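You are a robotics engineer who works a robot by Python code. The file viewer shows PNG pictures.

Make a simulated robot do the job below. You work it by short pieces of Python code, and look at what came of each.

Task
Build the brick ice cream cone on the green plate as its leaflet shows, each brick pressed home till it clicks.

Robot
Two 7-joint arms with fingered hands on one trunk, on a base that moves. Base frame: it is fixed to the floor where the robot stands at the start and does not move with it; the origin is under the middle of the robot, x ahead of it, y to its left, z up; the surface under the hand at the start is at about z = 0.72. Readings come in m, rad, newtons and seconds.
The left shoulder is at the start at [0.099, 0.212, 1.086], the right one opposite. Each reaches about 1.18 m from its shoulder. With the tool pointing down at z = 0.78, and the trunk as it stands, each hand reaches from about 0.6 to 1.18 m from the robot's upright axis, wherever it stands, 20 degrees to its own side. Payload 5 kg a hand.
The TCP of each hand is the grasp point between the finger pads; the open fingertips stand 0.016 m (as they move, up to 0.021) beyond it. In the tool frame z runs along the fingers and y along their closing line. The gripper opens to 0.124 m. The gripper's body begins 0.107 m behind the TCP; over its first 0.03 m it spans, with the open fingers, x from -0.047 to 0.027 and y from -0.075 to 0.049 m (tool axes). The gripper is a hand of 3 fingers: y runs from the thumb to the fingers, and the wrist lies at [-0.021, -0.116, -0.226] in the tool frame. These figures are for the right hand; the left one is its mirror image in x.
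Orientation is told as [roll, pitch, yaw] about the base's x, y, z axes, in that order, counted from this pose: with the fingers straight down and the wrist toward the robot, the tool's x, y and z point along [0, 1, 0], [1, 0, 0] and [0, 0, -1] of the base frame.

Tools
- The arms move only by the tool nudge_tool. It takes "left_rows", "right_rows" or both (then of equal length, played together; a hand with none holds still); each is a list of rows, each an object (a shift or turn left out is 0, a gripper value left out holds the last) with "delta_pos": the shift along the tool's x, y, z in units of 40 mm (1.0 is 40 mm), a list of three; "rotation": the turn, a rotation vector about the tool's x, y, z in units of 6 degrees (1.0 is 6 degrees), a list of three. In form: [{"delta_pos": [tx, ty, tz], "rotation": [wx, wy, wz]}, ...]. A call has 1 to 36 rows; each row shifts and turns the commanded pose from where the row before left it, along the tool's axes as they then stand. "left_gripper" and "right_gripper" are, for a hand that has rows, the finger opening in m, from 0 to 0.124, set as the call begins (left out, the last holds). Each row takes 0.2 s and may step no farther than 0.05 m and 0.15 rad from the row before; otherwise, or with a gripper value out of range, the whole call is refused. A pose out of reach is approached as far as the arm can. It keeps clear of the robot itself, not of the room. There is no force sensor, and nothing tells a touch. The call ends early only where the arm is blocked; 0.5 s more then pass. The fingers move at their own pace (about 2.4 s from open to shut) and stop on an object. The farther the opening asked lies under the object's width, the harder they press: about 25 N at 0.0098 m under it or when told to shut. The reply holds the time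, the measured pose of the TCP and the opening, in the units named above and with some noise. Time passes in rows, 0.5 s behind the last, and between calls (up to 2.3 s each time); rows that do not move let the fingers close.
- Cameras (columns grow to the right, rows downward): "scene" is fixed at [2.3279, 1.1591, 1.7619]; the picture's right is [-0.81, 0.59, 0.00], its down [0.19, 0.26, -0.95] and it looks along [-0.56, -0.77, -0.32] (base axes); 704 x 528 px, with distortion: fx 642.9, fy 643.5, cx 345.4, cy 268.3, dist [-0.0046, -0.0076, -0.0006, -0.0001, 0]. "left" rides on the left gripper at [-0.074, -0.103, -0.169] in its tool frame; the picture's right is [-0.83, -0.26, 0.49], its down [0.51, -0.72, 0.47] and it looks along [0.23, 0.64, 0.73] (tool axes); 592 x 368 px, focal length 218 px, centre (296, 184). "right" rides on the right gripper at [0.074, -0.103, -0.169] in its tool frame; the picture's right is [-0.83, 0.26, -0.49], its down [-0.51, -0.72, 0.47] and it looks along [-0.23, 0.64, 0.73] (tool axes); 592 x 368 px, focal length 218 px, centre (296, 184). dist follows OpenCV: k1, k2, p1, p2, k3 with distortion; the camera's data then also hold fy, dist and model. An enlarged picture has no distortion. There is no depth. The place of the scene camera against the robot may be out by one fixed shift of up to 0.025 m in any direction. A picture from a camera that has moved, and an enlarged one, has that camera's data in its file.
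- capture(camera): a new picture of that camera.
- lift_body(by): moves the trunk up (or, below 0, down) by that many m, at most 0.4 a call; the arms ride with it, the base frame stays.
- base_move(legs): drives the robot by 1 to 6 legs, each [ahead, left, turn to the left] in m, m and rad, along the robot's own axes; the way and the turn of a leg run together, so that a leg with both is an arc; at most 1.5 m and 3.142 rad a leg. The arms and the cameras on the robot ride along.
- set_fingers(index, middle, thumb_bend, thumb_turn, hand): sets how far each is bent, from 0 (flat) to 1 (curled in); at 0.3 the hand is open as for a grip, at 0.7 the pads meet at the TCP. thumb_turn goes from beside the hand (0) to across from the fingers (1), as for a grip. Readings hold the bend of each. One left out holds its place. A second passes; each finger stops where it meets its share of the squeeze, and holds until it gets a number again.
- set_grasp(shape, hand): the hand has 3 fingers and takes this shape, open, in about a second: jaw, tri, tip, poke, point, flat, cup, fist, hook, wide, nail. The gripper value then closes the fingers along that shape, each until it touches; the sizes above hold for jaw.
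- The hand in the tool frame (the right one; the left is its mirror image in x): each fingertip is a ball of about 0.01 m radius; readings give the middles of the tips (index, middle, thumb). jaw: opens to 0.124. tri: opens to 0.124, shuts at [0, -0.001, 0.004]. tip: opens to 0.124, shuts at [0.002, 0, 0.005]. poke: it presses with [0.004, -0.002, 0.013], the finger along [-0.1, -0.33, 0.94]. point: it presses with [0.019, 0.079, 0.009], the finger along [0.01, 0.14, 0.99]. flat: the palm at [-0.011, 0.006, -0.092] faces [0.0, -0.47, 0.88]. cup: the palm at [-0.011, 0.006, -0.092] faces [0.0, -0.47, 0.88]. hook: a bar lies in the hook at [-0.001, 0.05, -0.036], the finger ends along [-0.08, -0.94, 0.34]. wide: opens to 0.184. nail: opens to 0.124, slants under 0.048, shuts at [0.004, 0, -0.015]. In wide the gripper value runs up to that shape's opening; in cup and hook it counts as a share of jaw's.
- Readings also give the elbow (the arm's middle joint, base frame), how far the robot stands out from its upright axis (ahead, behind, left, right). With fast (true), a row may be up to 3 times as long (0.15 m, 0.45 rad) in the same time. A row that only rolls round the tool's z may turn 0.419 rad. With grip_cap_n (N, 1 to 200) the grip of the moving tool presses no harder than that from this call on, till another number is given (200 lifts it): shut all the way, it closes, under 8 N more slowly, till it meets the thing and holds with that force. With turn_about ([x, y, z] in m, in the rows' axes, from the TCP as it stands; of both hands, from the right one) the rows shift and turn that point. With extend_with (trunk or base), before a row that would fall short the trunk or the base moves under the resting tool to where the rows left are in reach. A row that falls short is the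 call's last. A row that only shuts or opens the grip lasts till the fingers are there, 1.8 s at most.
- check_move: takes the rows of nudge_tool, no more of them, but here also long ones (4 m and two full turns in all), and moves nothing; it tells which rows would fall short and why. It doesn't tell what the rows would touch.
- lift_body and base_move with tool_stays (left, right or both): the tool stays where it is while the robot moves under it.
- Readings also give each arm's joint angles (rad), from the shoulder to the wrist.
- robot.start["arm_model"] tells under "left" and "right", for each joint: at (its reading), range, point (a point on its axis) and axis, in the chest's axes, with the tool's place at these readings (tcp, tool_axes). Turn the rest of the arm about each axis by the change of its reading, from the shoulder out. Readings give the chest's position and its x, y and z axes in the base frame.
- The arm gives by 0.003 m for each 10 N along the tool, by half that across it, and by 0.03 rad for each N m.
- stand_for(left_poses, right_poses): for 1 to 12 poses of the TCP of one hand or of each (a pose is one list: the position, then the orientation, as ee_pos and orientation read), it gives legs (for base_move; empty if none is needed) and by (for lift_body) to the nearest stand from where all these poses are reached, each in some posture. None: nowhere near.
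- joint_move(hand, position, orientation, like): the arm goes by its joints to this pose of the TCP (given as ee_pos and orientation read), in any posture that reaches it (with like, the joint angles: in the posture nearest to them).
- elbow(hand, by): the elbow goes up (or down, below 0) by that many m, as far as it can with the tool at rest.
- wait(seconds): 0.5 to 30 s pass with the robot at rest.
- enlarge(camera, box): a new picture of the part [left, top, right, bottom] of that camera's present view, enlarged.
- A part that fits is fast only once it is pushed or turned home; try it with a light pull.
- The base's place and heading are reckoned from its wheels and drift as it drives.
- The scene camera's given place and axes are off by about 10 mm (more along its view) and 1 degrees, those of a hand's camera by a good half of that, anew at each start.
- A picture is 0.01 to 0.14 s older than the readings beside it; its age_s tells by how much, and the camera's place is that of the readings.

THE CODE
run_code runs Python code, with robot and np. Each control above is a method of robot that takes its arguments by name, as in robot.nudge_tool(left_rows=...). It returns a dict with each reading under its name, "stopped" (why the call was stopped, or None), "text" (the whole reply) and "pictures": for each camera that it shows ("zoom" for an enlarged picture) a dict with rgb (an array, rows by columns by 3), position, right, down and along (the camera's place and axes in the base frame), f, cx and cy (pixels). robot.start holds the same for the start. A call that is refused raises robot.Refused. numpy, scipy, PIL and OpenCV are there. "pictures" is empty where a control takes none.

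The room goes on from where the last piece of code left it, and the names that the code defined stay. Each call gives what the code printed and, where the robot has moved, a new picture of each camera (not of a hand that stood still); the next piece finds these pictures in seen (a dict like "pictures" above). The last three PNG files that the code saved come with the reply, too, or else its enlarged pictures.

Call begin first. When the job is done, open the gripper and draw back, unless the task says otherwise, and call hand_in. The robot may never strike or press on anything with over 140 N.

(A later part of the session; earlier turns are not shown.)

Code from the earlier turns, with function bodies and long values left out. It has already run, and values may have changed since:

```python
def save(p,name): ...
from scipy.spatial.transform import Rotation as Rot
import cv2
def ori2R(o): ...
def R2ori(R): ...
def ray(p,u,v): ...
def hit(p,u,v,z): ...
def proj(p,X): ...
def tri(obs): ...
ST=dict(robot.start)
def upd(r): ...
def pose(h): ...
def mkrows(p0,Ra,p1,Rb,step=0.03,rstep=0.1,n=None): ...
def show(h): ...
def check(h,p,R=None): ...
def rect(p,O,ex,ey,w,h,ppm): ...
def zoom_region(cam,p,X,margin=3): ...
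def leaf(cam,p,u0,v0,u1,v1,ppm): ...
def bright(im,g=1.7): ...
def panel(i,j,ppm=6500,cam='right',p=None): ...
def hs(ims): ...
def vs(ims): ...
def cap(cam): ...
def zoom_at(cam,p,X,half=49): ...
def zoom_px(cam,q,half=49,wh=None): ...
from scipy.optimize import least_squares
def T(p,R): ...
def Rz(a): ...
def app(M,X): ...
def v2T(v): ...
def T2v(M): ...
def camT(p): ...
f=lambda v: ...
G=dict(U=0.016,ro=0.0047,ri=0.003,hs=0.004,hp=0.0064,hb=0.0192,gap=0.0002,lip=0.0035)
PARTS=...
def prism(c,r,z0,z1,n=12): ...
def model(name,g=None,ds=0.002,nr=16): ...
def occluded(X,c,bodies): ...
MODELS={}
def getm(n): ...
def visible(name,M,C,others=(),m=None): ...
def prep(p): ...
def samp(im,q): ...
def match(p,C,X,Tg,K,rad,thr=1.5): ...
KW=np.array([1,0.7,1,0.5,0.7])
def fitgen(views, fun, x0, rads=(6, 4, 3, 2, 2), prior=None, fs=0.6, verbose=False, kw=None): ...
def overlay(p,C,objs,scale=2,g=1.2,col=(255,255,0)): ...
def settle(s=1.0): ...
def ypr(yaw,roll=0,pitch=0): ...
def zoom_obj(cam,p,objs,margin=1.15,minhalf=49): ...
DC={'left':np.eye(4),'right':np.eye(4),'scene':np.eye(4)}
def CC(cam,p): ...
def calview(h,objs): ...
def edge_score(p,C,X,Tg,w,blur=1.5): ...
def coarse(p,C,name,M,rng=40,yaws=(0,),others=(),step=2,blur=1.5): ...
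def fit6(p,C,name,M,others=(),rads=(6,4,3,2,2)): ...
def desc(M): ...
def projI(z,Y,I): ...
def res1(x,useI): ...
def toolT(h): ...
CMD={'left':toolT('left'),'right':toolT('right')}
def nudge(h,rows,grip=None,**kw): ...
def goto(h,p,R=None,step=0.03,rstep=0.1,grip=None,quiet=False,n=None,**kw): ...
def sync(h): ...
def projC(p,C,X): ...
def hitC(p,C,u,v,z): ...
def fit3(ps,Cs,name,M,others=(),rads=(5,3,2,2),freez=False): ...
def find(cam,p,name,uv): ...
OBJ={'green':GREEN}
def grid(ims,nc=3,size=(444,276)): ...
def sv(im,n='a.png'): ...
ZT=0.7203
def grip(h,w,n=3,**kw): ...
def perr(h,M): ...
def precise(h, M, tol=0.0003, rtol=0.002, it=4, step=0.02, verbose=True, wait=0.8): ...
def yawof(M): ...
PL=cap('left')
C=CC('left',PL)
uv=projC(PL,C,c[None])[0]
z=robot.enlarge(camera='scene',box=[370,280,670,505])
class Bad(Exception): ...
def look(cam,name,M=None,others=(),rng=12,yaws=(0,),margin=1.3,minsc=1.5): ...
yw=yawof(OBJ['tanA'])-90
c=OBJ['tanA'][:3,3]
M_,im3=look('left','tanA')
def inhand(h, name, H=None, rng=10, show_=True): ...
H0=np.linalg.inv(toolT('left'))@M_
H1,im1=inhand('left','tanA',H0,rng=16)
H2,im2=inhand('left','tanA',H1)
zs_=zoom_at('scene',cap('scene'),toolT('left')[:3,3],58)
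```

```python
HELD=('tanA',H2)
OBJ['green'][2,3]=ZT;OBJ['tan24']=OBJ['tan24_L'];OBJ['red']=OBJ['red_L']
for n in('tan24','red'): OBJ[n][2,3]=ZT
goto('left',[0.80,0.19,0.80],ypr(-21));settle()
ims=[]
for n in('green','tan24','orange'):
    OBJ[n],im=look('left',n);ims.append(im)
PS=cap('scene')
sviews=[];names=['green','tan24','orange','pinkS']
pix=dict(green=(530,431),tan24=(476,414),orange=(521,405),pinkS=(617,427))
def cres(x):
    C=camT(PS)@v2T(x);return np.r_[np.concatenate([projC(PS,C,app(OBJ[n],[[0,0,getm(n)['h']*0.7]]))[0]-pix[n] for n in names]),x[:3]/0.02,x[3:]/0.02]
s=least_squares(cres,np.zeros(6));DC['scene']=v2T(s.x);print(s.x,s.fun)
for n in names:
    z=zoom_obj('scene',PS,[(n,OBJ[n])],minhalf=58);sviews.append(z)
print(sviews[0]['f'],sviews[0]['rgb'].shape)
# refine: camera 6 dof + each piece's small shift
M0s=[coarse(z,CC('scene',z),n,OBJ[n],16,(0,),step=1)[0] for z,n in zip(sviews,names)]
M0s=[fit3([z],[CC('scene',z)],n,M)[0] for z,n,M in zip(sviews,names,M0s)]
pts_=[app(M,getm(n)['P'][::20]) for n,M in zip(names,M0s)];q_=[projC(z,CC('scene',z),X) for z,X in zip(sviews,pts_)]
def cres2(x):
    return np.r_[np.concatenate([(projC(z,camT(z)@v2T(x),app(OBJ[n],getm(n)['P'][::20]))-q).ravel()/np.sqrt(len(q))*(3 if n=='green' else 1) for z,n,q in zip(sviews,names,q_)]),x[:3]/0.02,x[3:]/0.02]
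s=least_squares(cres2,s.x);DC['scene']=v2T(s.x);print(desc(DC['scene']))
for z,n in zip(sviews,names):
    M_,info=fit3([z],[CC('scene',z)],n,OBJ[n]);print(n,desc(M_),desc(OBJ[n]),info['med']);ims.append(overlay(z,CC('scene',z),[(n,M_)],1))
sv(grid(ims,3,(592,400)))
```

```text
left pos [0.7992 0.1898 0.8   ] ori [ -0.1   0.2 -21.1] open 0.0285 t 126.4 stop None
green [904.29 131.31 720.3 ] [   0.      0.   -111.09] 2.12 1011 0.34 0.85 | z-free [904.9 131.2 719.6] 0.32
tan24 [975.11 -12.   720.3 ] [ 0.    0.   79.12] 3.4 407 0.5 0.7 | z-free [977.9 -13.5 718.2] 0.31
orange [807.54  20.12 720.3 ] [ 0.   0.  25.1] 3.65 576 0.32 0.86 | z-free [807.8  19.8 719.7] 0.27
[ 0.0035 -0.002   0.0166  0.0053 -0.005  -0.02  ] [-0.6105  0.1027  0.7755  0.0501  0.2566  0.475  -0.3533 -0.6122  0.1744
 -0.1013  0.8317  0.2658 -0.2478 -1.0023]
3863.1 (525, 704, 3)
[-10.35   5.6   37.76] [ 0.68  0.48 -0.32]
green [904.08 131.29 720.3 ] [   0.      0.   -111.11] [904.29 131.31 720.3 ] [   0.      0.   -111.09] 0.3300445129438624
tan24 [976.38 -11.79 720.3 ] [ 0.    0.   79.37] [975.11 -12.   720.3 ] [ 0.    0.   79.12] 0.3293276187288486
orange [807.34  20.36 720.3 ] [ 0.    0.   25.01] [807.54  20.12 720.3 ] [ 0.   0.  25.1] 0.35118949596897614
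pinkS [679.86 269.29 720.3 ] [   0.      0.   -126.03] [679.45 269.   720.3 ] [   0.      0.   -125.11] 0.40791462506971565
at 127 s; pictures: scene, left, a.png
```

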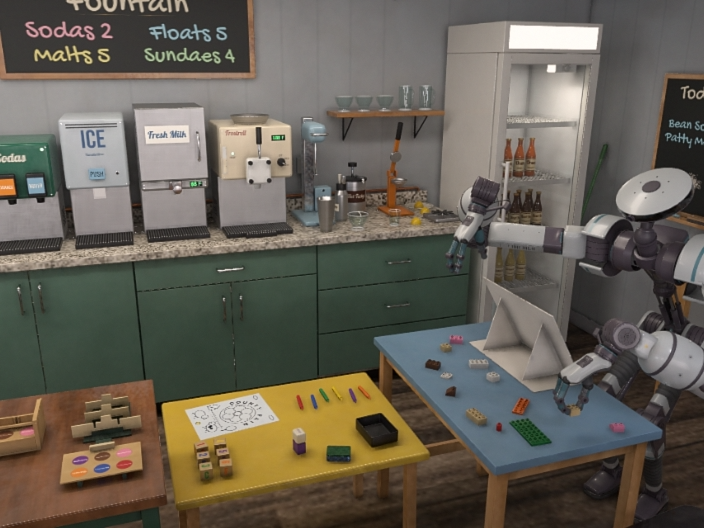

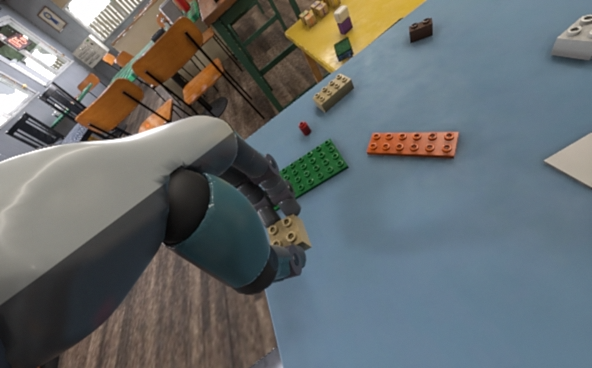

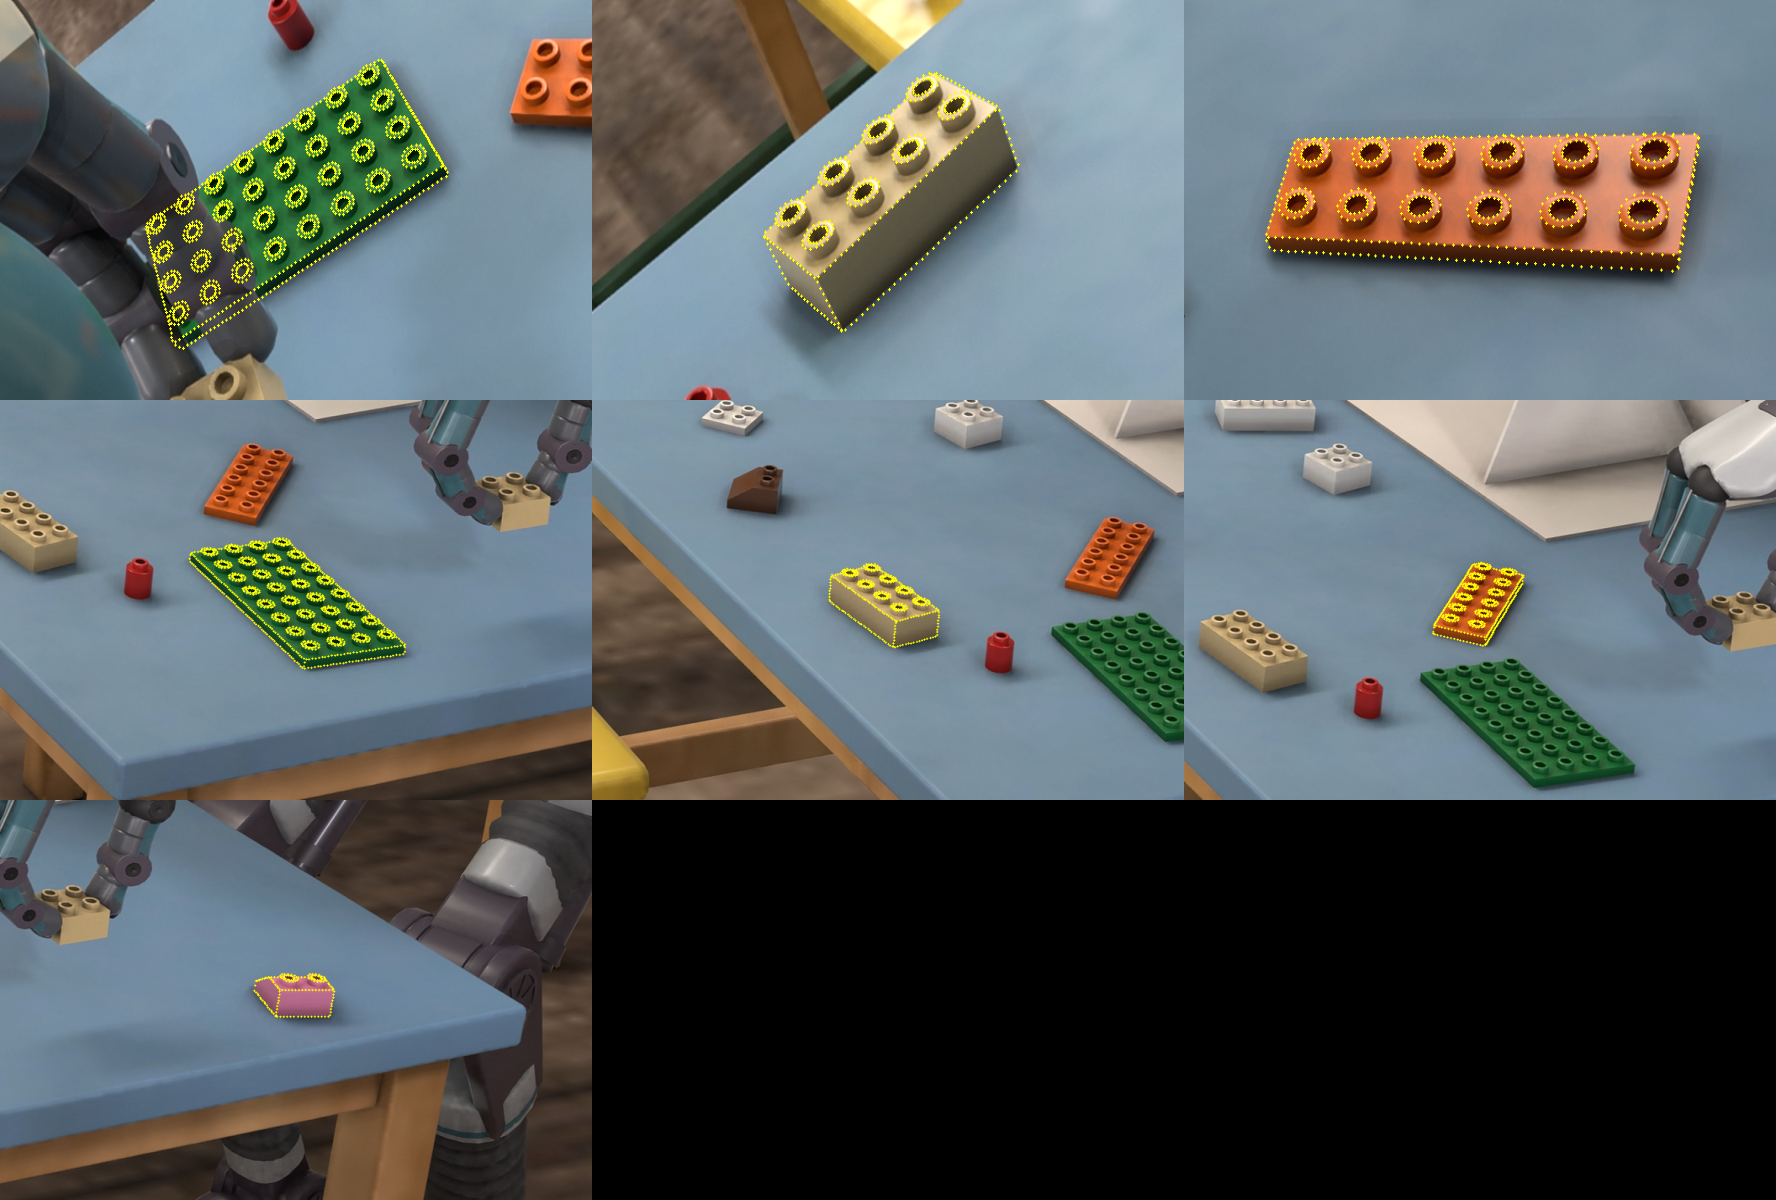

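```python
G.update(hp=0.0064);MODELS.clear();hp=G['hp'];hb=G['hb']
def TG(x,y,z,yaw=0): return T([x,y,z],Rz(np.radians(yaw)))
TARGET=dict(tanA=TG(0,0,hp),tanB=TG(0,0,hp+hb),tan24=TG(0,0,hp+2*hb),orange=TG(0,0,hp+3*hb),pink23=TG(-0.024,0,2*hp+3*hb),brown23=TG(0.024,0,2*hp+3*hb),
 pinkS=TG(-0.032,0,2*hp+4*hb,180),white22=TG(0,0,2*hp+4*hb),brownS=TG(0.032,0,2*hp+4*hb),white24=TG(0,0,2*hp+5*hb),whiteP=TG(0,0,2*hp+6*hb),red=TG(-0.008,-0.008,3*hp+6*hb))
BUILT={'green':np.eye(4)}
HANDPOLY={'grip':np.array([(0,155),(150,131),(190,113),(227,117),(243,136),(272,153),(282,176),(295,183),(302,208),(297,215),(281,219),(269,229),(271,244),(285,245),(301,245),(308,262),(302,278),(276,284),(256,296),(235,293),(170,251),(122,293),(44,368),(0,368)],float),
 'open':np.array([(0,155),(150,131),(190,113),(227,117),(243,136),(270,147),(280,170),(292,178),(299,203),(292,211),(279,210),(276,221),(262,221),(272,244),(274,255),(300,257),(312,270),(306,290),(276,299),(250,307),(235,300),(170,251),(122,293),(44,368),(0,368)],float)}
def addmask(z,poly,cam='left'):
    q=poly.copy()
    if cam=='right': q[:,0]=592-q[:,0]
    q=np.c_[(q[:,0]-296)/217.6*z['f']+z['cx'],(q[:,1]-184)/217.6*z['f']+z['cy']]
    m=np.zeros(z['rgb'].shape[:2],np.uint8);cv2.fillPoly(m,[q.round().astype(np.int32)],1);z['mask']=m
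def handspheres(h):
    tips=np.array(ST[h+'_fingertips']);out=[]
    for k,t in enumerate(tips):
        if k==1 and ST[h+'_shape'] in('tip','nail'): continue
        if k<2: ch=[t,t+[0,0.016,-0.02],np.array([t[0],t[1]*0.6+0.038,-0.05]),np.array([t[0],0.045,-0.10])]
        else: ch=[t,t+[0,-0.012,-0.03],np.array([0,-0.048,-0.07]),np.array([0,-0.05,-0.11])]
        for j in range(3):
            for s in np.linspace(0,1,5)[:-1]: out.append(np.r_[ch[j]*(1-s)+ch[j+1]*s,0.0105 if (j==0 and s<0.6) else 0.015])
    return np.array(out)
def scenemask(z,h='left',behind=None):
    sp=handspheres(h);X=app(toolT(h),sp[:,:3]);C=CC('scene',z);q=projC(z,C,X);d=(X-C[:3,3])@C[:3,2]
    m=np.zeros(z['rgb'].shape[:2],np.uint8)
    for qq,dd,r in zip(q,d,sp[:,3]):
        if behind is not None and dd>(behind-C[:3,3])@C[:3,2]+0.004 and r<0.011: continue
        cv2.circle(m,(int(qq[0]),int(qq[1])),int(r*z['f']/dd),1,-1)
    z['mask']=m
def structure(Mg): return [(n,Mg@M) for n,M in BUILT.items()]
def relerr(name,Mg,M):
    Tg=Mg@TARGET[name];E=np.linalg.inv(Mg)@M
    R=E[:3,:3]@TARGET[name][:3,:3].T
    return (E[:3,3]-TARGET[name][:3,3]),Rot.from_matrix(R).as_rotvec()
LAST={}
def measure(name,M,poly='grip',h='left',rads=(6,4,3,2,2),tilt=False,half=None,coarse_=True,usescene=True):
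    # joint fit of the built structure and one loose piece (guess M) in the hand camera and the scene camera
    Mg=OBJ['green'];p=cap(h);C0=CC(h,p)
    q=projC(p,C0,app(M,[[0,0,getm(name)['h']/2]]))[0]
    z1=zoom_px(h,q+[22,-2],half or 72)
    if poly: addmask(z1,HANDPOLY[poly],h)
    ps=cap('scene');cs=(M[:3,3]+Mg[:3,3])/2+[0,0,0.008];z2=zoom_px('scene',projC(ps,CC('scene',ps),cs[None])[0],58);scenemask(z2,h,M[:3,3])
    C1=CC(h,z1);C2=CC('scene',z2);piv=T(M[:3,3],np.eye(3));pivi=np.linalg.inv(piv)
    def parts(x):
        Mg2=T(Mg[:3,3]+[x[0],x[1],x[15]],Rot.from_rotvec([x[16],x[17],x[2]]).as_matrix()@Mg[:3,:3])
        D=piv@v2T(x[3:9])@pivi
        return Mg2,D@C1,D@piv@v2T(x[9:15])@pivi@M
    def fun(x):
        Mg2,C,M2=parts(x);o=[(n,m,True) for n,m in structure(Mg2)]+[(name,M2,True)]
        return ([C,C2],[o,o],None) if usescene else ([C],[o],None)
    sg=np.r_[0.005,0.005,0.05,[0.0015]*3,[0.006]*3,[0.003]*3,[0.05]*3,(0.003 if tilt else 1e-5),[0.05 if tilt else 1e-4]*2]
    x,info=fitgen([z1,z2] if usescene else [z1],fun,np.zeros(18),rads,prior=lambda x:x/sg*0.7)
    Mg2,C,M2=parts(x);OBJ['green']=Mg2
    dp,dr=relerr(name,Mg2,M2);D=C@np.linalg.inv(C1)
    H=np.linalg.inv(D@toolT(h))@M2
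    o=structure(Mg2)+[(name,M2)]
    LAST.update(z1=z1,z2=z2,C1=C,C2=C2,objs=o,M=M2,H=H,D=D,dp=dp,dr=dr,info=info,tool=D@toolT(h))
    st=[];i0=0
    for d in info['data']:
        n=len(d[3])
        if d[2]==name: st.append((n,round(float(np.median(abs(info['r'][i0:i0+n]))),2) if n else None))
        i0+=n
    print('%s err mm'%name,(dp*1000).round(2),'deg',np.degrees(dr).round(2),'| H',(H[:3,3]*1000).round(1),'| plate',(Mg2[:3,3]*1000).round(1),round(yawof(Mg2),2),'| cam',(x[3:6]*1000).round(1),'| med',round(info['med'],2),st)
    return dp,dr
def pics(name='a.png',ov=True,crop=150):
    L=LAST;a=overlay(L['z1'],L['C1'],L['objs'] if ov else [],2,1.1);b=overlay(L['z2'],L['C2'],L['objs'] if ov else [],2,1.1)
    hh=a.shape[0];cy=b.shape[0]//2;cx=b.shape[1]//2
    sv(hs([a[:,100:],b[cy-hh//2:cy+hh//2,cx-330:cx+330]]),name)
def tooltarget(name,H,dz):
    return OBJ['green']@T([0,0,dz],np.eye(3))@TARGET[name]@np.linalg.inv(H)
def symfix(name,H):
    # choose the symmetric copy of H that gives the tool yaw nearest to the plate's
    nx,ny,k=PARTS[name];opts=[0] if k=='slope' else ([0,90,180,270] if nx==ny else [0,180])
    Rw=ypr(yawof(OBJ['green'])+90)
    Hs=[H@TG(0,0,0,a) for a in opts]
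    return min(Hs,key=lambda Hh:Rot.from_matrix(tooltarget(name,Hh,0)[:3,:3]@Rw.T).magnitude())
name='tanA';H=symfix(name,H2);Tt=tooltarget(name,H,0.035);print(desc(Tt))
goto('left',Tt[:3,3],Tt[:3,:3]);settle()
precise('left',tooltarget(name,H,0.012),it=2,step=0.008)
measure(name,toolT('left')@H);pics()
```

```text
[902.05 129.81 781.69] [178.78   1.3   68.2 ]
left pos [0.9013 0.1321 0.7811] ori [ -1.1  -0.7 -21.7] open 0.0285 t 128.7 stop None
precise 1 [ 0.35 -0.69  0.79] [ 0.02  0.15 -0.11]
tanA err mm [-0.34 -0.43 10.16] deg [ 0.41 -0.84  0.81] | H [ 1.9  1.9 20.4] | plate [904.4 131.5 720.3] -111.18 | cam [-0.4  1.1 -0.7] | med 0.46 [(152, 0.22), (142, 0.38)]
at 133 s; pictures: scene, left, a.png
```

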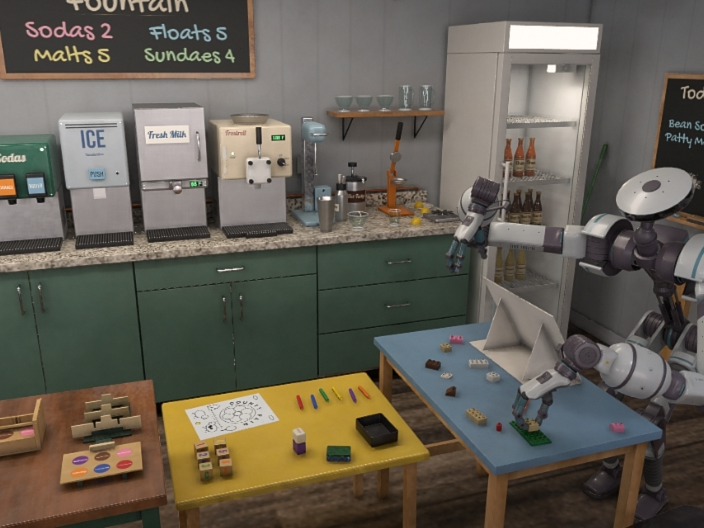

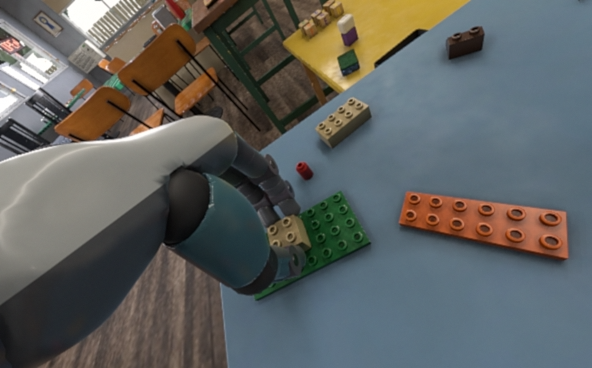

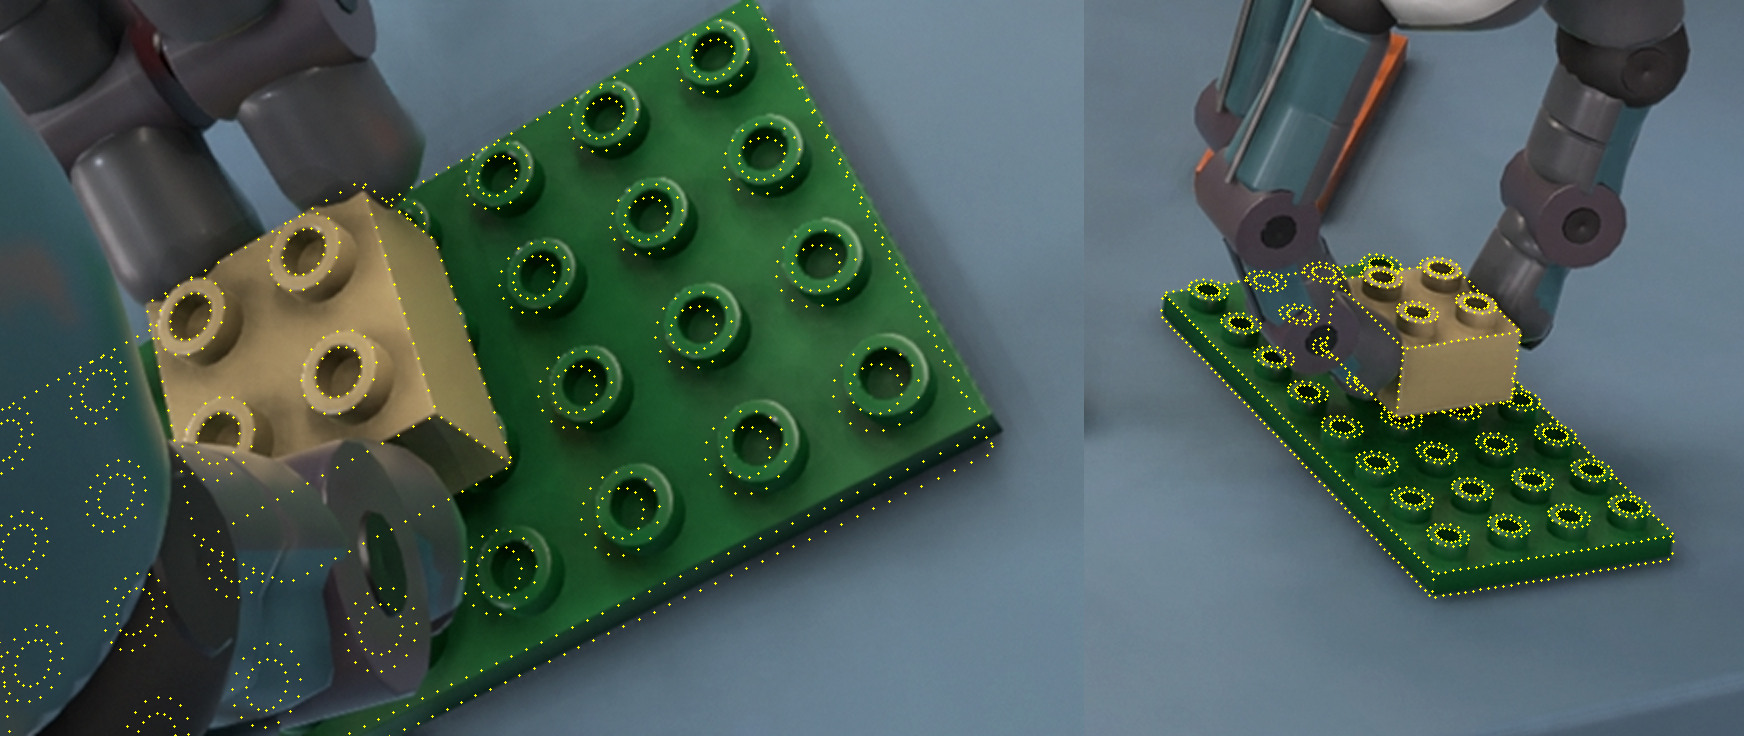

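```python
def match(p,C,X,Tg,K,rad,thr=1.5):
    im=prep(p);q=projC(p,C,X);t=projC(p,C,X+Tg*1e-4)-q;t/=np.linalg.norm(t,axis=1)[:,None]+1e-12
    n=np.c_[t[:,1],-t[:,0]]
    s=np.arange(-rad-1,rad+1.01,0.5)
    pr=sum(samp(im,q[:,None]+s[None,:,None]*n[:,None]+o*t[:,None]) for o in(-1,0,1))/3
    g=(pr[:,2:]-pr[:,:-2]);s=s[1:-1];mag=np.linalg.norm(g,axis=2)/np.sqrt(3)
    mag[K==0]*=(g[K==0].sum(2)<0)
    pk=np.zeros_like(mag,bool);pk[:,1:-1]=(mag[:,1:-1]>=mag[:,2:])&(mag[:,1:-1]>mag[:,:-2])
    sc=mag*pk*np.exp(-0.5*(s/(0.7*rad))**2)
    i=np.clip(sc.argmax(1),1,len(s)-2);r=np.arange(len(q))
    a,b,c=mag[r,i-1],mag[r,i],mag[r,i+1]
    off=s[i]+0.5*np.clip(0.5*(a-c)/np.minimum(a-2*b+c,-1e-6),-1,1)
    h,w=im.shape[:2]
    ok=(sc[r,i]>0)&(b>thr)&(q[:,0]>rad+2)&(q[:,0]<w-rad-3)&(q[:,1]>rad+2)&(q[:,1]<h-rad-3)
    if 'mask' in p: ok&=samp(p['mask'].astype(np.float32),q[:,None])[:,0]<0.01
    return q+off[:,None]*n,n,ok,np.sqrt(np.minimum(b,12)/12)
def shiftsearch(p,C,objs,use,rng=16,blur=1.2):
    im=cv2.GaussianBlur(prep(p),(0,0),blur);gx=cv2.Sobel(im,cv2.CV_32F,1,0)/8;gy=cv2.Sobel(im,cv2.CV_32F,0,1)/8
    S_=np.dstack([(gx*gx).mean(2),(gx*gy).mean(2),(gy*gy).mean(2)]);G_=np.dstack([gx.mean(2),gy.mean(2)])
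    if 'mask' in p: S_=S_*(1-p['mask'][...,None]);G_=G_*(1-p['mask'][...,None])
    S_=S_.astype(np.float32);G_=G_.astype(np.float32)
    Xs=[];Ts=[];Ks=[]
    for oi in use:
        name,M=objs[oi][:2];m=getm(name);vis=visible(name,M,C,[(b[0],b[1]) for k,b in enumerate(objs) if k!=oi])
        Xs.append(app(M,m['P'][vis]));Ts.append(m['T'][vis]@M[:3,:3].T);Ks.append(m['K'][vis])
    X=np.vstack(Xs);Tg=np.vstack(Ts);K=np.concatenate(Ks);q=projC(p,C,X);h,w=im.shape[:2]
    k=(q[:,0]>5)&(q[:,0]<w-5)&(q[:,1]>5)&(q[:,1]<h-5)
    if 'mask' in p: k&=samp(p['mask'].astype(np.float32),q[:,None])[:,0]<0.5
    X,Tg,K,q=X[k],Tg[k],K[k],q[k]
    if len(q)<10: return np.zeros(2),0,np.zeros(3)
    t=projC(p,C,X+Tg*1e-4)-q;t/=np.linalg.norm(t,axis=1)[:,None]+1e-12;n=np.c_[t[:,1],-t[:,0]]
    nn=np.c_[n[:,0]**2,2*n[:,0]*n[:,1],n[:,1]**2];wt=KW[K]
    sh=np.array([(a,b) for a in np.arange(-rng,rng+1) for b in np.arange(-rng,rng+1)],float)
    Q=q[None]+sh[:,None];v=samp(S_,Q);gn=np.maximum((v*nn[None]).sum(2),0);gt=np.maximum(v[...,0]+v[...,2]-gn,0)
    e=np.sqrt(np.minimum(gn,25))-np.sqrt(np.minimum(gt,25))
    sg=-(samp(G_,Q)*n[None]).sum(2);e[:,K==0]=np.clip(sg[:,K==0],-5,5)-np.sqrt(np.minimum(gt,25))[:,K==0]
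    sc=(e*wt).sum(1)/wt.sum();i=sc.argmax()
    depth=((X-C[:3,3])@C[:3,2]).mean()
    return sh[i],sc[i],C[:3,:3]@np.r_[sh[i]*depth/p['f'],0]
def measure(name,M,poly='grip',h='left',rads=(5,4,3,2,2),tilt=False,half=None,usescene=True,rng=14,quiet=False):
    Mg=OBJ['green'];p=cap(h);C0=CC(h,p)
    q=projC(p,C0,app(M,[[0,0,getm(name)['h']/2]]))[0];q2=projC(p,C0,app(Mg,[[0.03,0,0.01]]))[0]
    z1=zoom_px(h,(q+q2)/2+[5,0],half or 76)
    if poly: addmask(z1,HANDPOLY[poly],h)
    ps=cap('scene');cs=(M[:3,3]+Mg[:3,3])/2+[0,0,0.008];z2=zoom_px('scene',projC(ps,CC('scene',ps),cs[None])[0],58);scenemask(z2,h,M[:3,3])
    C1=CC(h,z1);C2=CC('scene',z2);piv=T(M[:3,3],np.eye(3));pivi=np.linalg.inv(piv)
    o=structure(Mg)+[(name,M)];nb=len(o)-1;x0=np.zeros(18)
    s1,sc1,d1=shiftsearch(z1,C1,o,range(nb),rng);s2,sc2,d2=shiftsearch(z1,C1,o,[nb],rng)
    x0[3:6]=-d1;x0[9:12]=d2
    def parts(x):
        Mg2=T(Mg[:3,3]+[x[0],x[1],x[15]],Rot.from_rotvec([x[16],x[17],x[2]]).as_matrix()@Mg[:3,:3])
        D=piv@v2T(x[3:9])@pivi
        return Mg2,D@C1,D@piv@v2T(x[9:15])@pivi@M
    def fun(x):
        Mg2,C,M2=parts(x);o=[(n,m,True) for n,m in structure(Mg2)]+[(name,M2,True)]
        return ([C,C2],[o,o],None) if usescene else ([C],[o],None)
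    sg=np.r_[0.005,0.005,0.05,[0.0015]*3,[0.006]*3,[0.003]*3,[0.05]*3,(0.003 if tilt else 1e-5),[0.05 if tilt else 1e-4]*2]
    x,info=fitgen([z1,z2] if usescene else [z1],fun,x0,rads,prior=lambda x:x/sg*0.7)
    Mg2,C,M2=parts(x);OBJ['green']=Mg2
    dp,dr=relerr(name,Mg2,M2);D=C@np.linalg.inv(C1)
    H=np.linalg.inv(D@toolT(h))@M2
    o=structure(Mg2)+[(name,M2)]
    LAST.update(z1=z1,z2=z2,C1=C,C2=C2,objs=o,M=M2,H=H,D=D,dp=dp,dr=dr,info=info,tool=D@toolT(h),sc=(sc1,sc2))
    st={};i0=0
    for d in info['data']:
        n=len(d[3]);st.setdefault((d[0],d[2]==name),[]).append(abs(info['r'][i0:i0+n]));i0+=n
    st=' '.join('%s%s:%d/%.2f'%('HS'[k[0]],'p' if k[1] else 's',len(np.concatenate(v)),np.median(np.concatenate(v)) if len(np.concatenate(v)) else -1) for k,v in st.items())
    if not quiet: print('%s err'%name,(dp*1000).round(2),'deg',np.degrees(dr).round(2),'| H',(H[:3,3]*1000).round(1),'| plate',(Mg2[:3,3]*1000).round(1),round(yawof(Mg2),2),(np.degrees(x[16:18]).round(2) if tilt else ''),'| cam',(x[3:6]*1000).round(1),'| sc %.1f %.1f'%(sc1,sc2),st)
    return dp,dr
measure(name,toolT('left')@H);measure(name,toolT('left')@LAST['H']);pics()
```

```text
tanA err [-1.53 -0.19 10.78] deg [ 0.09 -0.56 -0.58] | H [ 2.1  2.3 20.9] | plate [904.4 131.5 720.3] -111.1  | cam [-0.1  1.9  0.4] | sc 3.4 3.2 Hs:594/0.24 Hp:151/0.20 Ss:829/0.39 Sp:141/0.33
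tanA err [-1.53 -0.19 10.78] deg [ 0.13 -0.58 -0.54] | H [ 2.1  2.2 20.8] | plate [904.4 131.5 720.3] -111.09  | cam [-0.1  1.9  0.4] | sc 3.5 3.6 Hs:599/0.23 Hp:151/0.20 Ss:827/0.38 Sp:143/0.33
at 133 s; pictures: a.png
```

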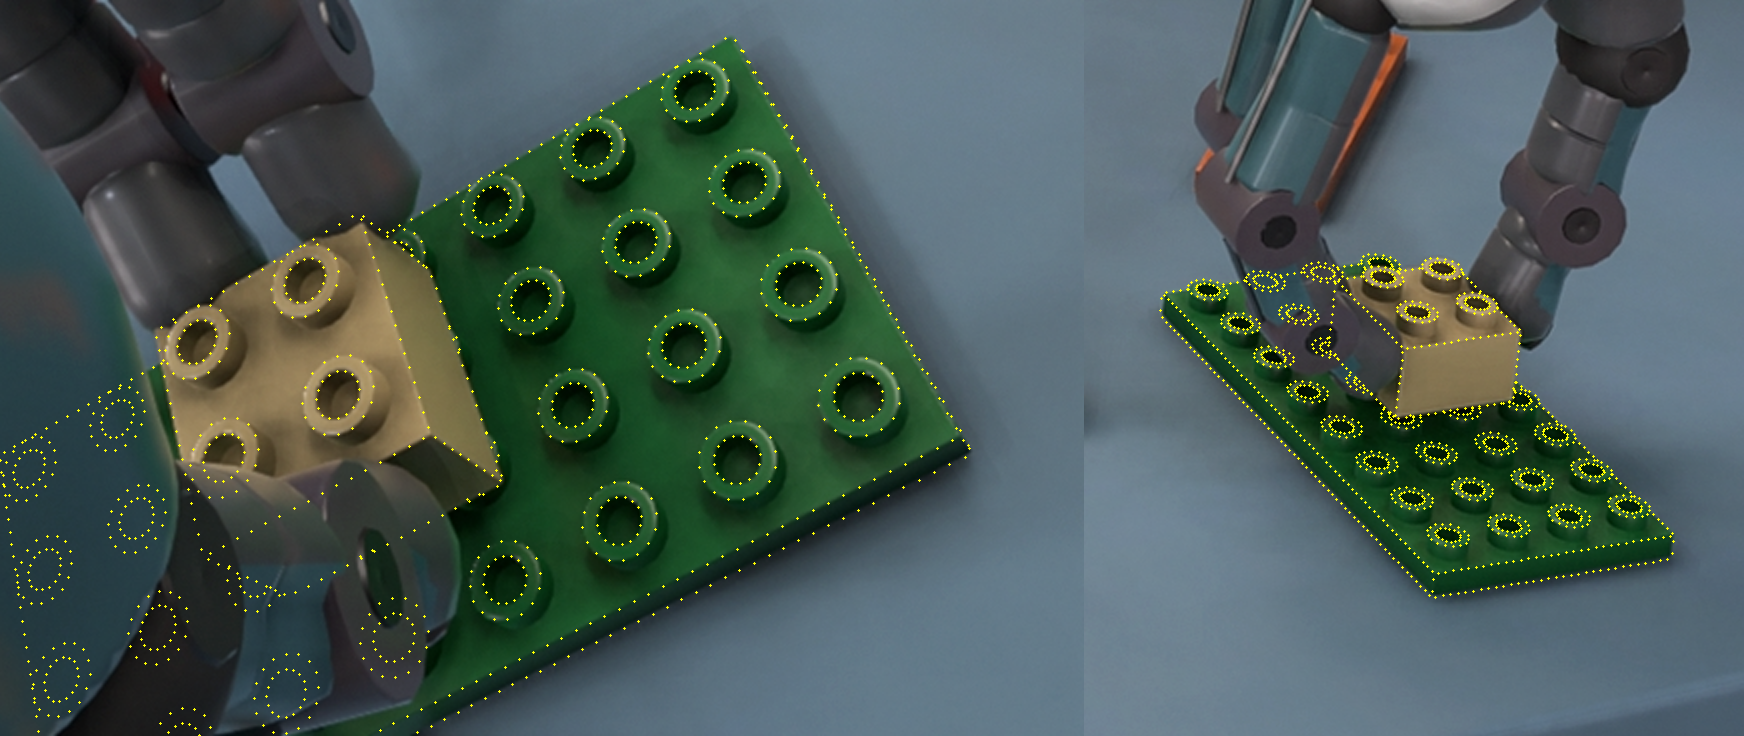

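```python
def shift(dp,dr=np.zeros(3),h='left',step=0.004,wait=0.9,piv=None,**kw):
    # dp, dr in the plate frame; turn about the held piece
    Rg=OBJ['green'][:3,:3];dR=Rot.from_rotvec(Rg@np.array(dr,float)).as_matrix()
    lever=(toolT(h)[:3,3]-piv) if piv is not None else -CMD[h][:3,:3]@LAST['H'][:3,3]
    r=goto(h,CMD[h][:3,3]+Rg@np.array(dp,float)+(dR@lever-lever),dR@CMD[h][:3,:3],step=step,rstep=0.03,quiet=True,**kw)
    if wait: settle(wait)
    return r
def meas(name,**kw): return measure(name,toolT('left')@LAST['H'],**kw)
def align(name,dz,n=5,tol=0.00035,rtol=0.5,gain=0.8,**kw):
    dp,dr=LAST['dp'],LAST['dr']
    for i in range(n):
        e=dp-[0,0,dz]
        if np.abs(e[:2]).max()<tol and abs(e[2])<0.0008 and np.degrees(np.abs(dr).max())<rtol: return True
        g=np.array([gain,gain,1 if abs(e[2])>0.002 else gain])
        shift(-e*g,-dr*gain);dp,dr=meas(name,**kw)
        if min(LAST['sc'])<1.2: raise Bad('poor fit')
    return False
print(align('tanA',0.0065));pics()
```

```text
tanA err [-0.98  0.17  7.31] deg [-0.31  0.    0.28] | H [ 1.8  1.9 20.3] | plate [904.4 131.6 720.3] -111.12  | cam [-0.2  2.9  0. ] | sc 3.5 3.7 Hs:574/0.23 Hp:152/0.16 Ss:775/0.37 Sp:139/0.32
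tanA err [0.08 0.27 5.89] deg [ 0.51 -0.1  -0.07] | H [ 2.9  1.2 20.5] | plate [904.4 131.6 720.3] -111.13  | cam [-0.1  2.5  0.1] | sc 3.5 3.5 Hs:565/0.22 Hp:153/0.17 Ss:771/0.40 Sp:149/0.31
tanA err [-0.14 -0.3   6.66] deg [ 0.07  0.08 -0.06] | H [ 3.6  0.8 19.1] | plate [904.4 131.6 720.3] -111.11  | cam [-0.9  1.3 -0.2] | sc 3.5 3.4 Hs:564/0.20 Hp:153/0.20 Ss:769/0.38 Sp:141/0.31
True
at 137 s; pictures: scene, left, a.png
```

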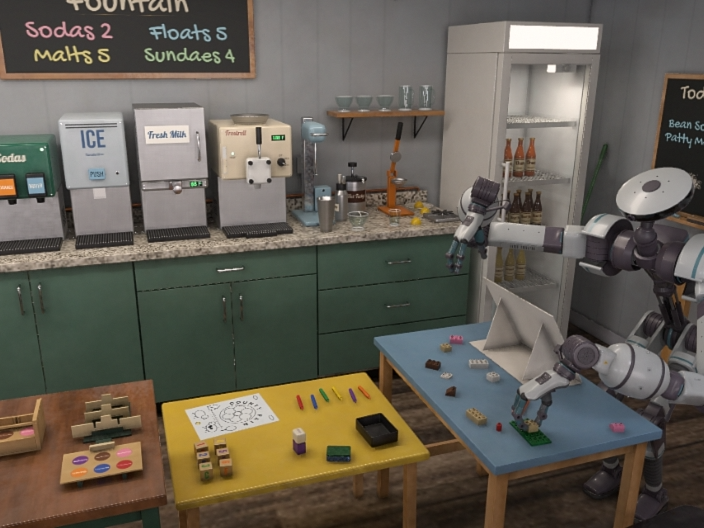

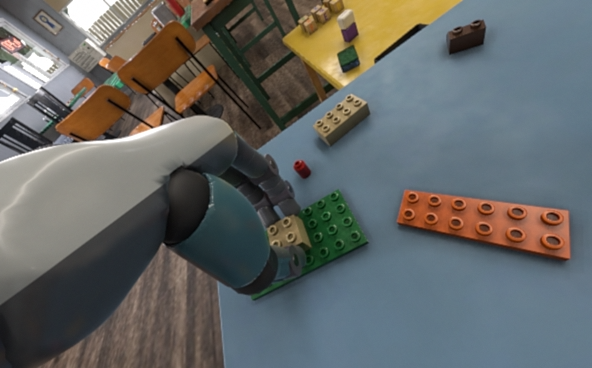

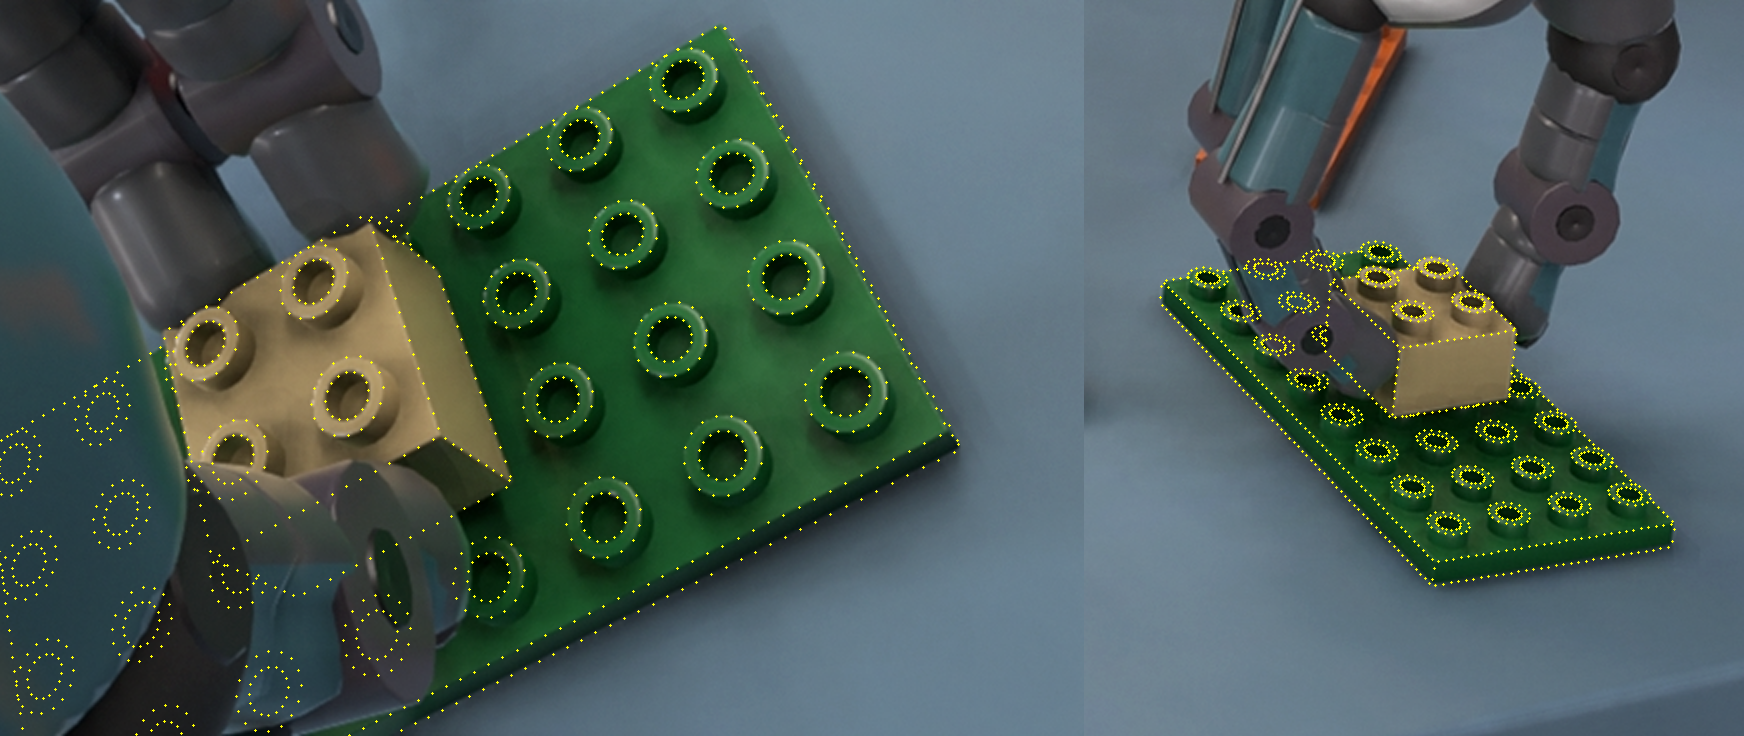

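```python
def lag(h='left'): return ((np.linalg.inv(OBJ['green'][:3,:3])@(CMD[h][:3,3]-toolT(h)[:3,3]))*1000).round(1)
print(lag())
for i in range(4):
    dp=LAST['dp'];shift([-dp[0]*0.5,-dp[1]*0.5,-0.002] if dp[2]>0.004 else [0,0,-0.002],step=0.001);meas('tanA');print('   lag',lag(),ST['left_fingertips'])
pics(ov=False)
```

```text
[0.1 0.3 1. ]
tanA err [-0.11 -0.36  4.54] deg [-0.06  0.05 -0.11] | H [ 1.6  3.  19.5] | plate [904.4 131.6 720.3] -111.12  | cam [-1.1  3.  -0.3] | sc 3.4 3.2 Hs:558/0.21 Hp:152/0.18 Ss:741/0.37 Sp:174/0.33
   lag [0.7 1.9 0.7] [[-0.0126, 0.0232, 0.006], [0.013, 0.0229, 0.0032], [0.0003, -0.0242, 0.0029]]
tanA err [-0.15  0.07  3.39] deg [ 0.12  0.36 -0.  ] | H [ 2.8  1.  19.8] | plate [904.  131.8 720.3] -111.24  | cam [-0.   2.3  0.4] | sc 3.5 3.5 Hs:560/0.23 Hp:151/0.19 Ss:720/0.36 Sp:142/0.37
   lag [-0.1  1.3  0.2] [[-0.0126, 0.0232, 0.006], [0.013, 0.0229, 0.0032], [0.0003, -0.0242, 0.0029]]
tanA err [-0.15  0.09  3.12] deg [ 0.21  0.73 -0.  ] | H [ 2.   1.2 20.1] | plate [904.  131.8 720.3] -111.24  | cam [0.4 2.5 0.3] | sc 3.4 3.7 Hs:555/0.22 Hp:149/0.18 Ss:722/0.36 Sp:142/0.32
   lag [ 0.3  1.9 -1.9] [[-0.0126, 0.0232, 0.006], [0.013, 0.0229, 0.0032], [0.0003, -0.0242, 0.0029]]
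tanA err [-0.15  0.1   2.95] deg [ 0.45  0.82 -0.08] | H [ 2.   1.1 19.8] | plate [904.  131.8 720.3] -111.25  | cam [0.4 2.5 0.3] | sc 3.4 3.7 Hs:555/0.21 Hp:147/0.19 Ss:738/0.37 Sp:145/0.34
   lag [ 0.3  1.8 -3.5] [[-0.0121, 0.023, 0.0039], [0.0128, 0.0227, 0.0037], [0.0003, -0.0242, 0.0029]]
at 144 s; pictures: scene, left, a.png
```

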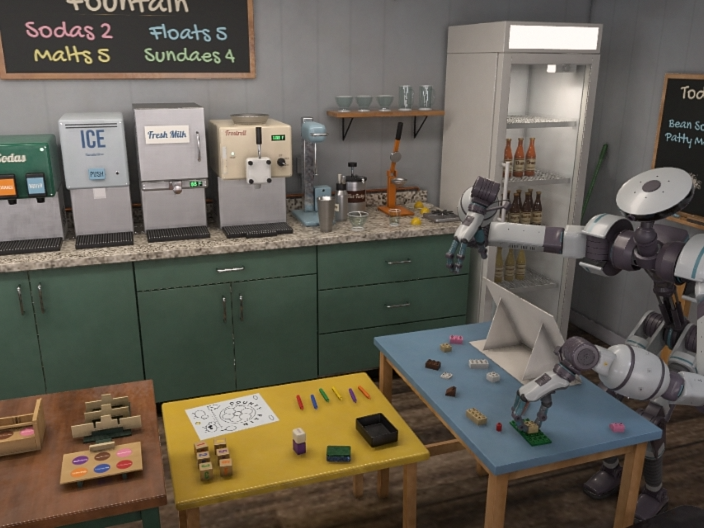

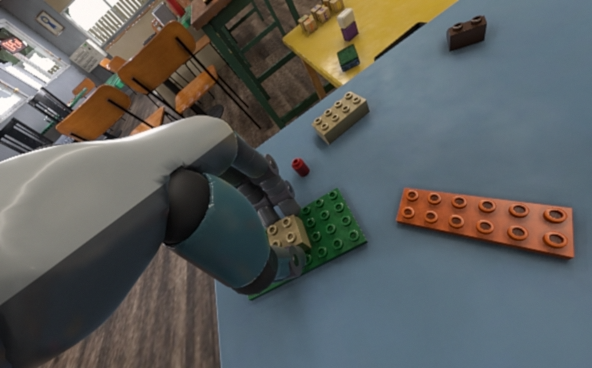

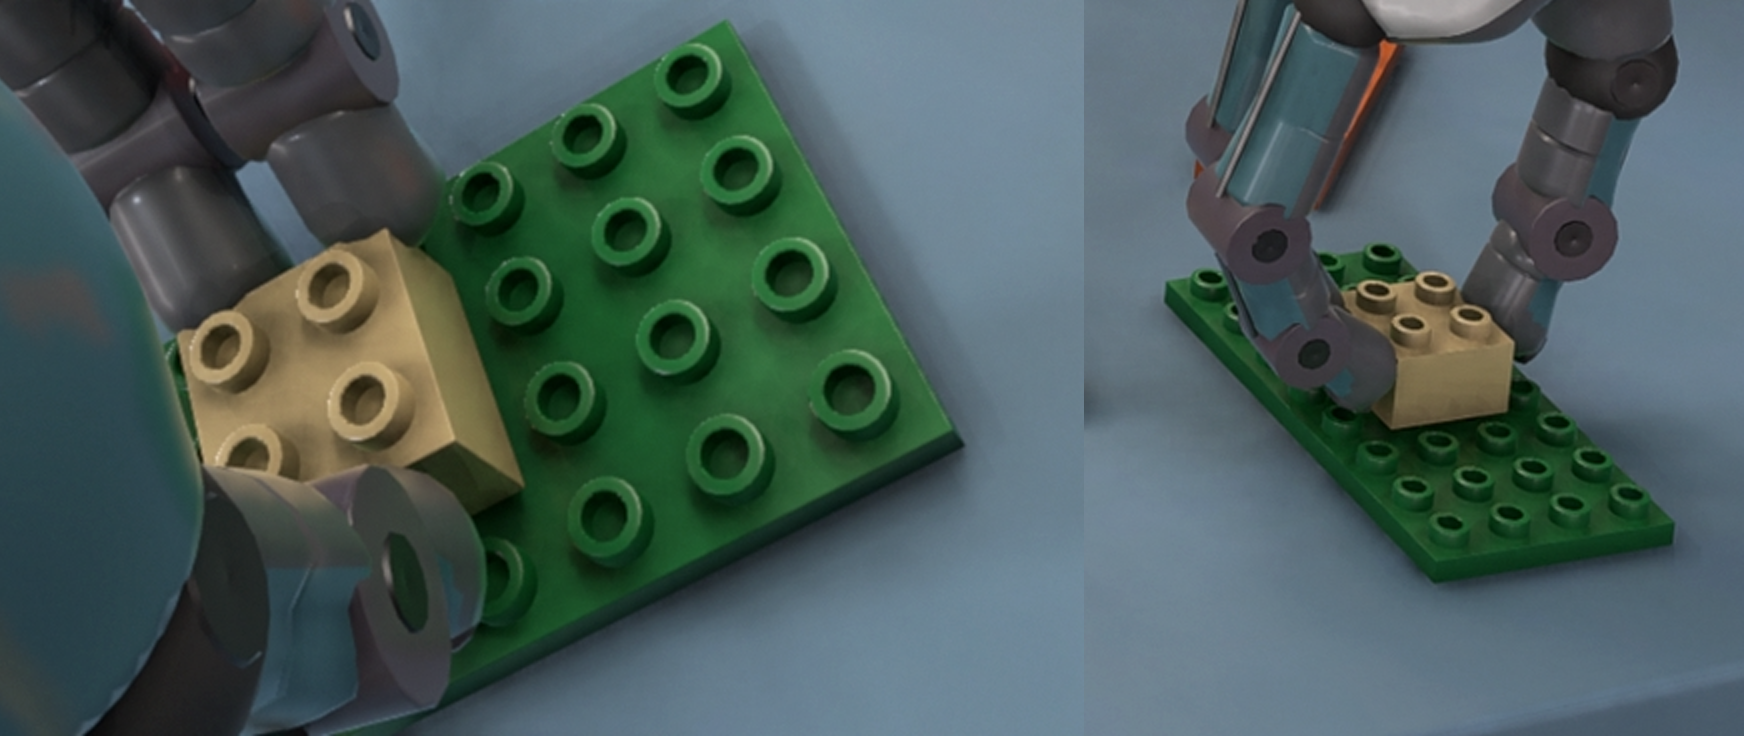

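```python
for i in range(5):
    shift([0,0,-0.002],step=0.001);dp,dr=meas('tanA');print('   lag',lag(),ST['left_fingertips'],ST['left_opening'])
    if dp[2]<0.0006 or LAST['H'][2,3]<0.0165: break
pics(ov=False)
```

```text
tanA err [-0.13  0.06  2.54] deg [ 0.55  1.   -0.22] | H [ 2.7  0.7 19.1] | plate [904.  131.8 720.3] -111.25  | cam [-0.3  2.7 -0.3] | sc 3.4 3.6 Hs:547/0.21 Hp:146/0.18 Ss:728/0.38 Sp:143/0.33
   lag [-0.3  0.7 -5. ] [[-0.0116, 0.0218, 0.0045], [0.0128, 0.0227, 0.0037], [0.0003, -0.0242, 0.0029]] 0.029
tanA err [-0.19  0.07  0.94] deg [ 0.59  1.04 -0.24] | H [ 3.3  0.3 19.5] | plate [904.  131.6 720.3] -111.25  | cam [0.5 1.6 0.5] | sc 3.5 3.7 Hs:545/0.20 Hp:146/0.18 Ss:702/0.39 Sp:138/0.36
   lag [-0.3  1.5 -4.9] [[-0.0121, 0.0232, 0.004], [0.0128, 0.0227, 0.0037], [0.0003, -0.0242, 0.0029]] 0.029
tanA err [-0.19  0.05  0.93] deg [ 0.57  1.06 -0.21] | H [ 3.3  0.3 19.4] | plate [904.  131.6 720.3] -111.26  | cam [0.5 1.7 0.5] | sc 3.5 3.7 Hs:546/0.19 Hp:146/0.18 Ss:700/0.38 Sp:135/0.36
   lag [-0.4  1.4 -6.8] [[-0.0119, 0.0232, 0.0042], [0.0128, 0.0227, 0.0037], [0.0003, -0.0242, 0.0029]] 0.029
tanA err [-0.18  0.03  0.88] deg [ 0.45  1.02 -0.19] | H [ 3.4  0.4 19.4] | plate [904.  131.6 720.3] -111.26  | cam [0.5 1.6 0.5] | sc 3.5 3.7 Hs:543/0.21 Hp:146/0.18 Ss:699/0.38 Sp:138/0.34
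   lag [-0.4  1.5 -8.8] [[-0.0123, 0.0228, 0.0033], [0.0128, 0.0227, 0.0037], [0.0003, -0.0242, 0.0029]] 0.029
tanA err [-0.19  0.04  0.8 ] deg [ 0.42  1.23 -0.17] | H [ 3.9  1.3 18.4] | plate [904.  131.6 720.3] -111.27  | cam [-0.3  1.7 -0.2] | sc 3.4 3.0 Hs:539/0.20 Hp:142/0.17 Ss:706/0.39 Sp:136/0.37
   lag [ -0.7   1.6 -10.5] [[-0.0123, 0.0228, 0.0033], [0.0128, 0.0223, 0.0042], [0.0003, -0.0242, 0.0029]] 0.0296
at 152 s; pictures: scene, a.png
```

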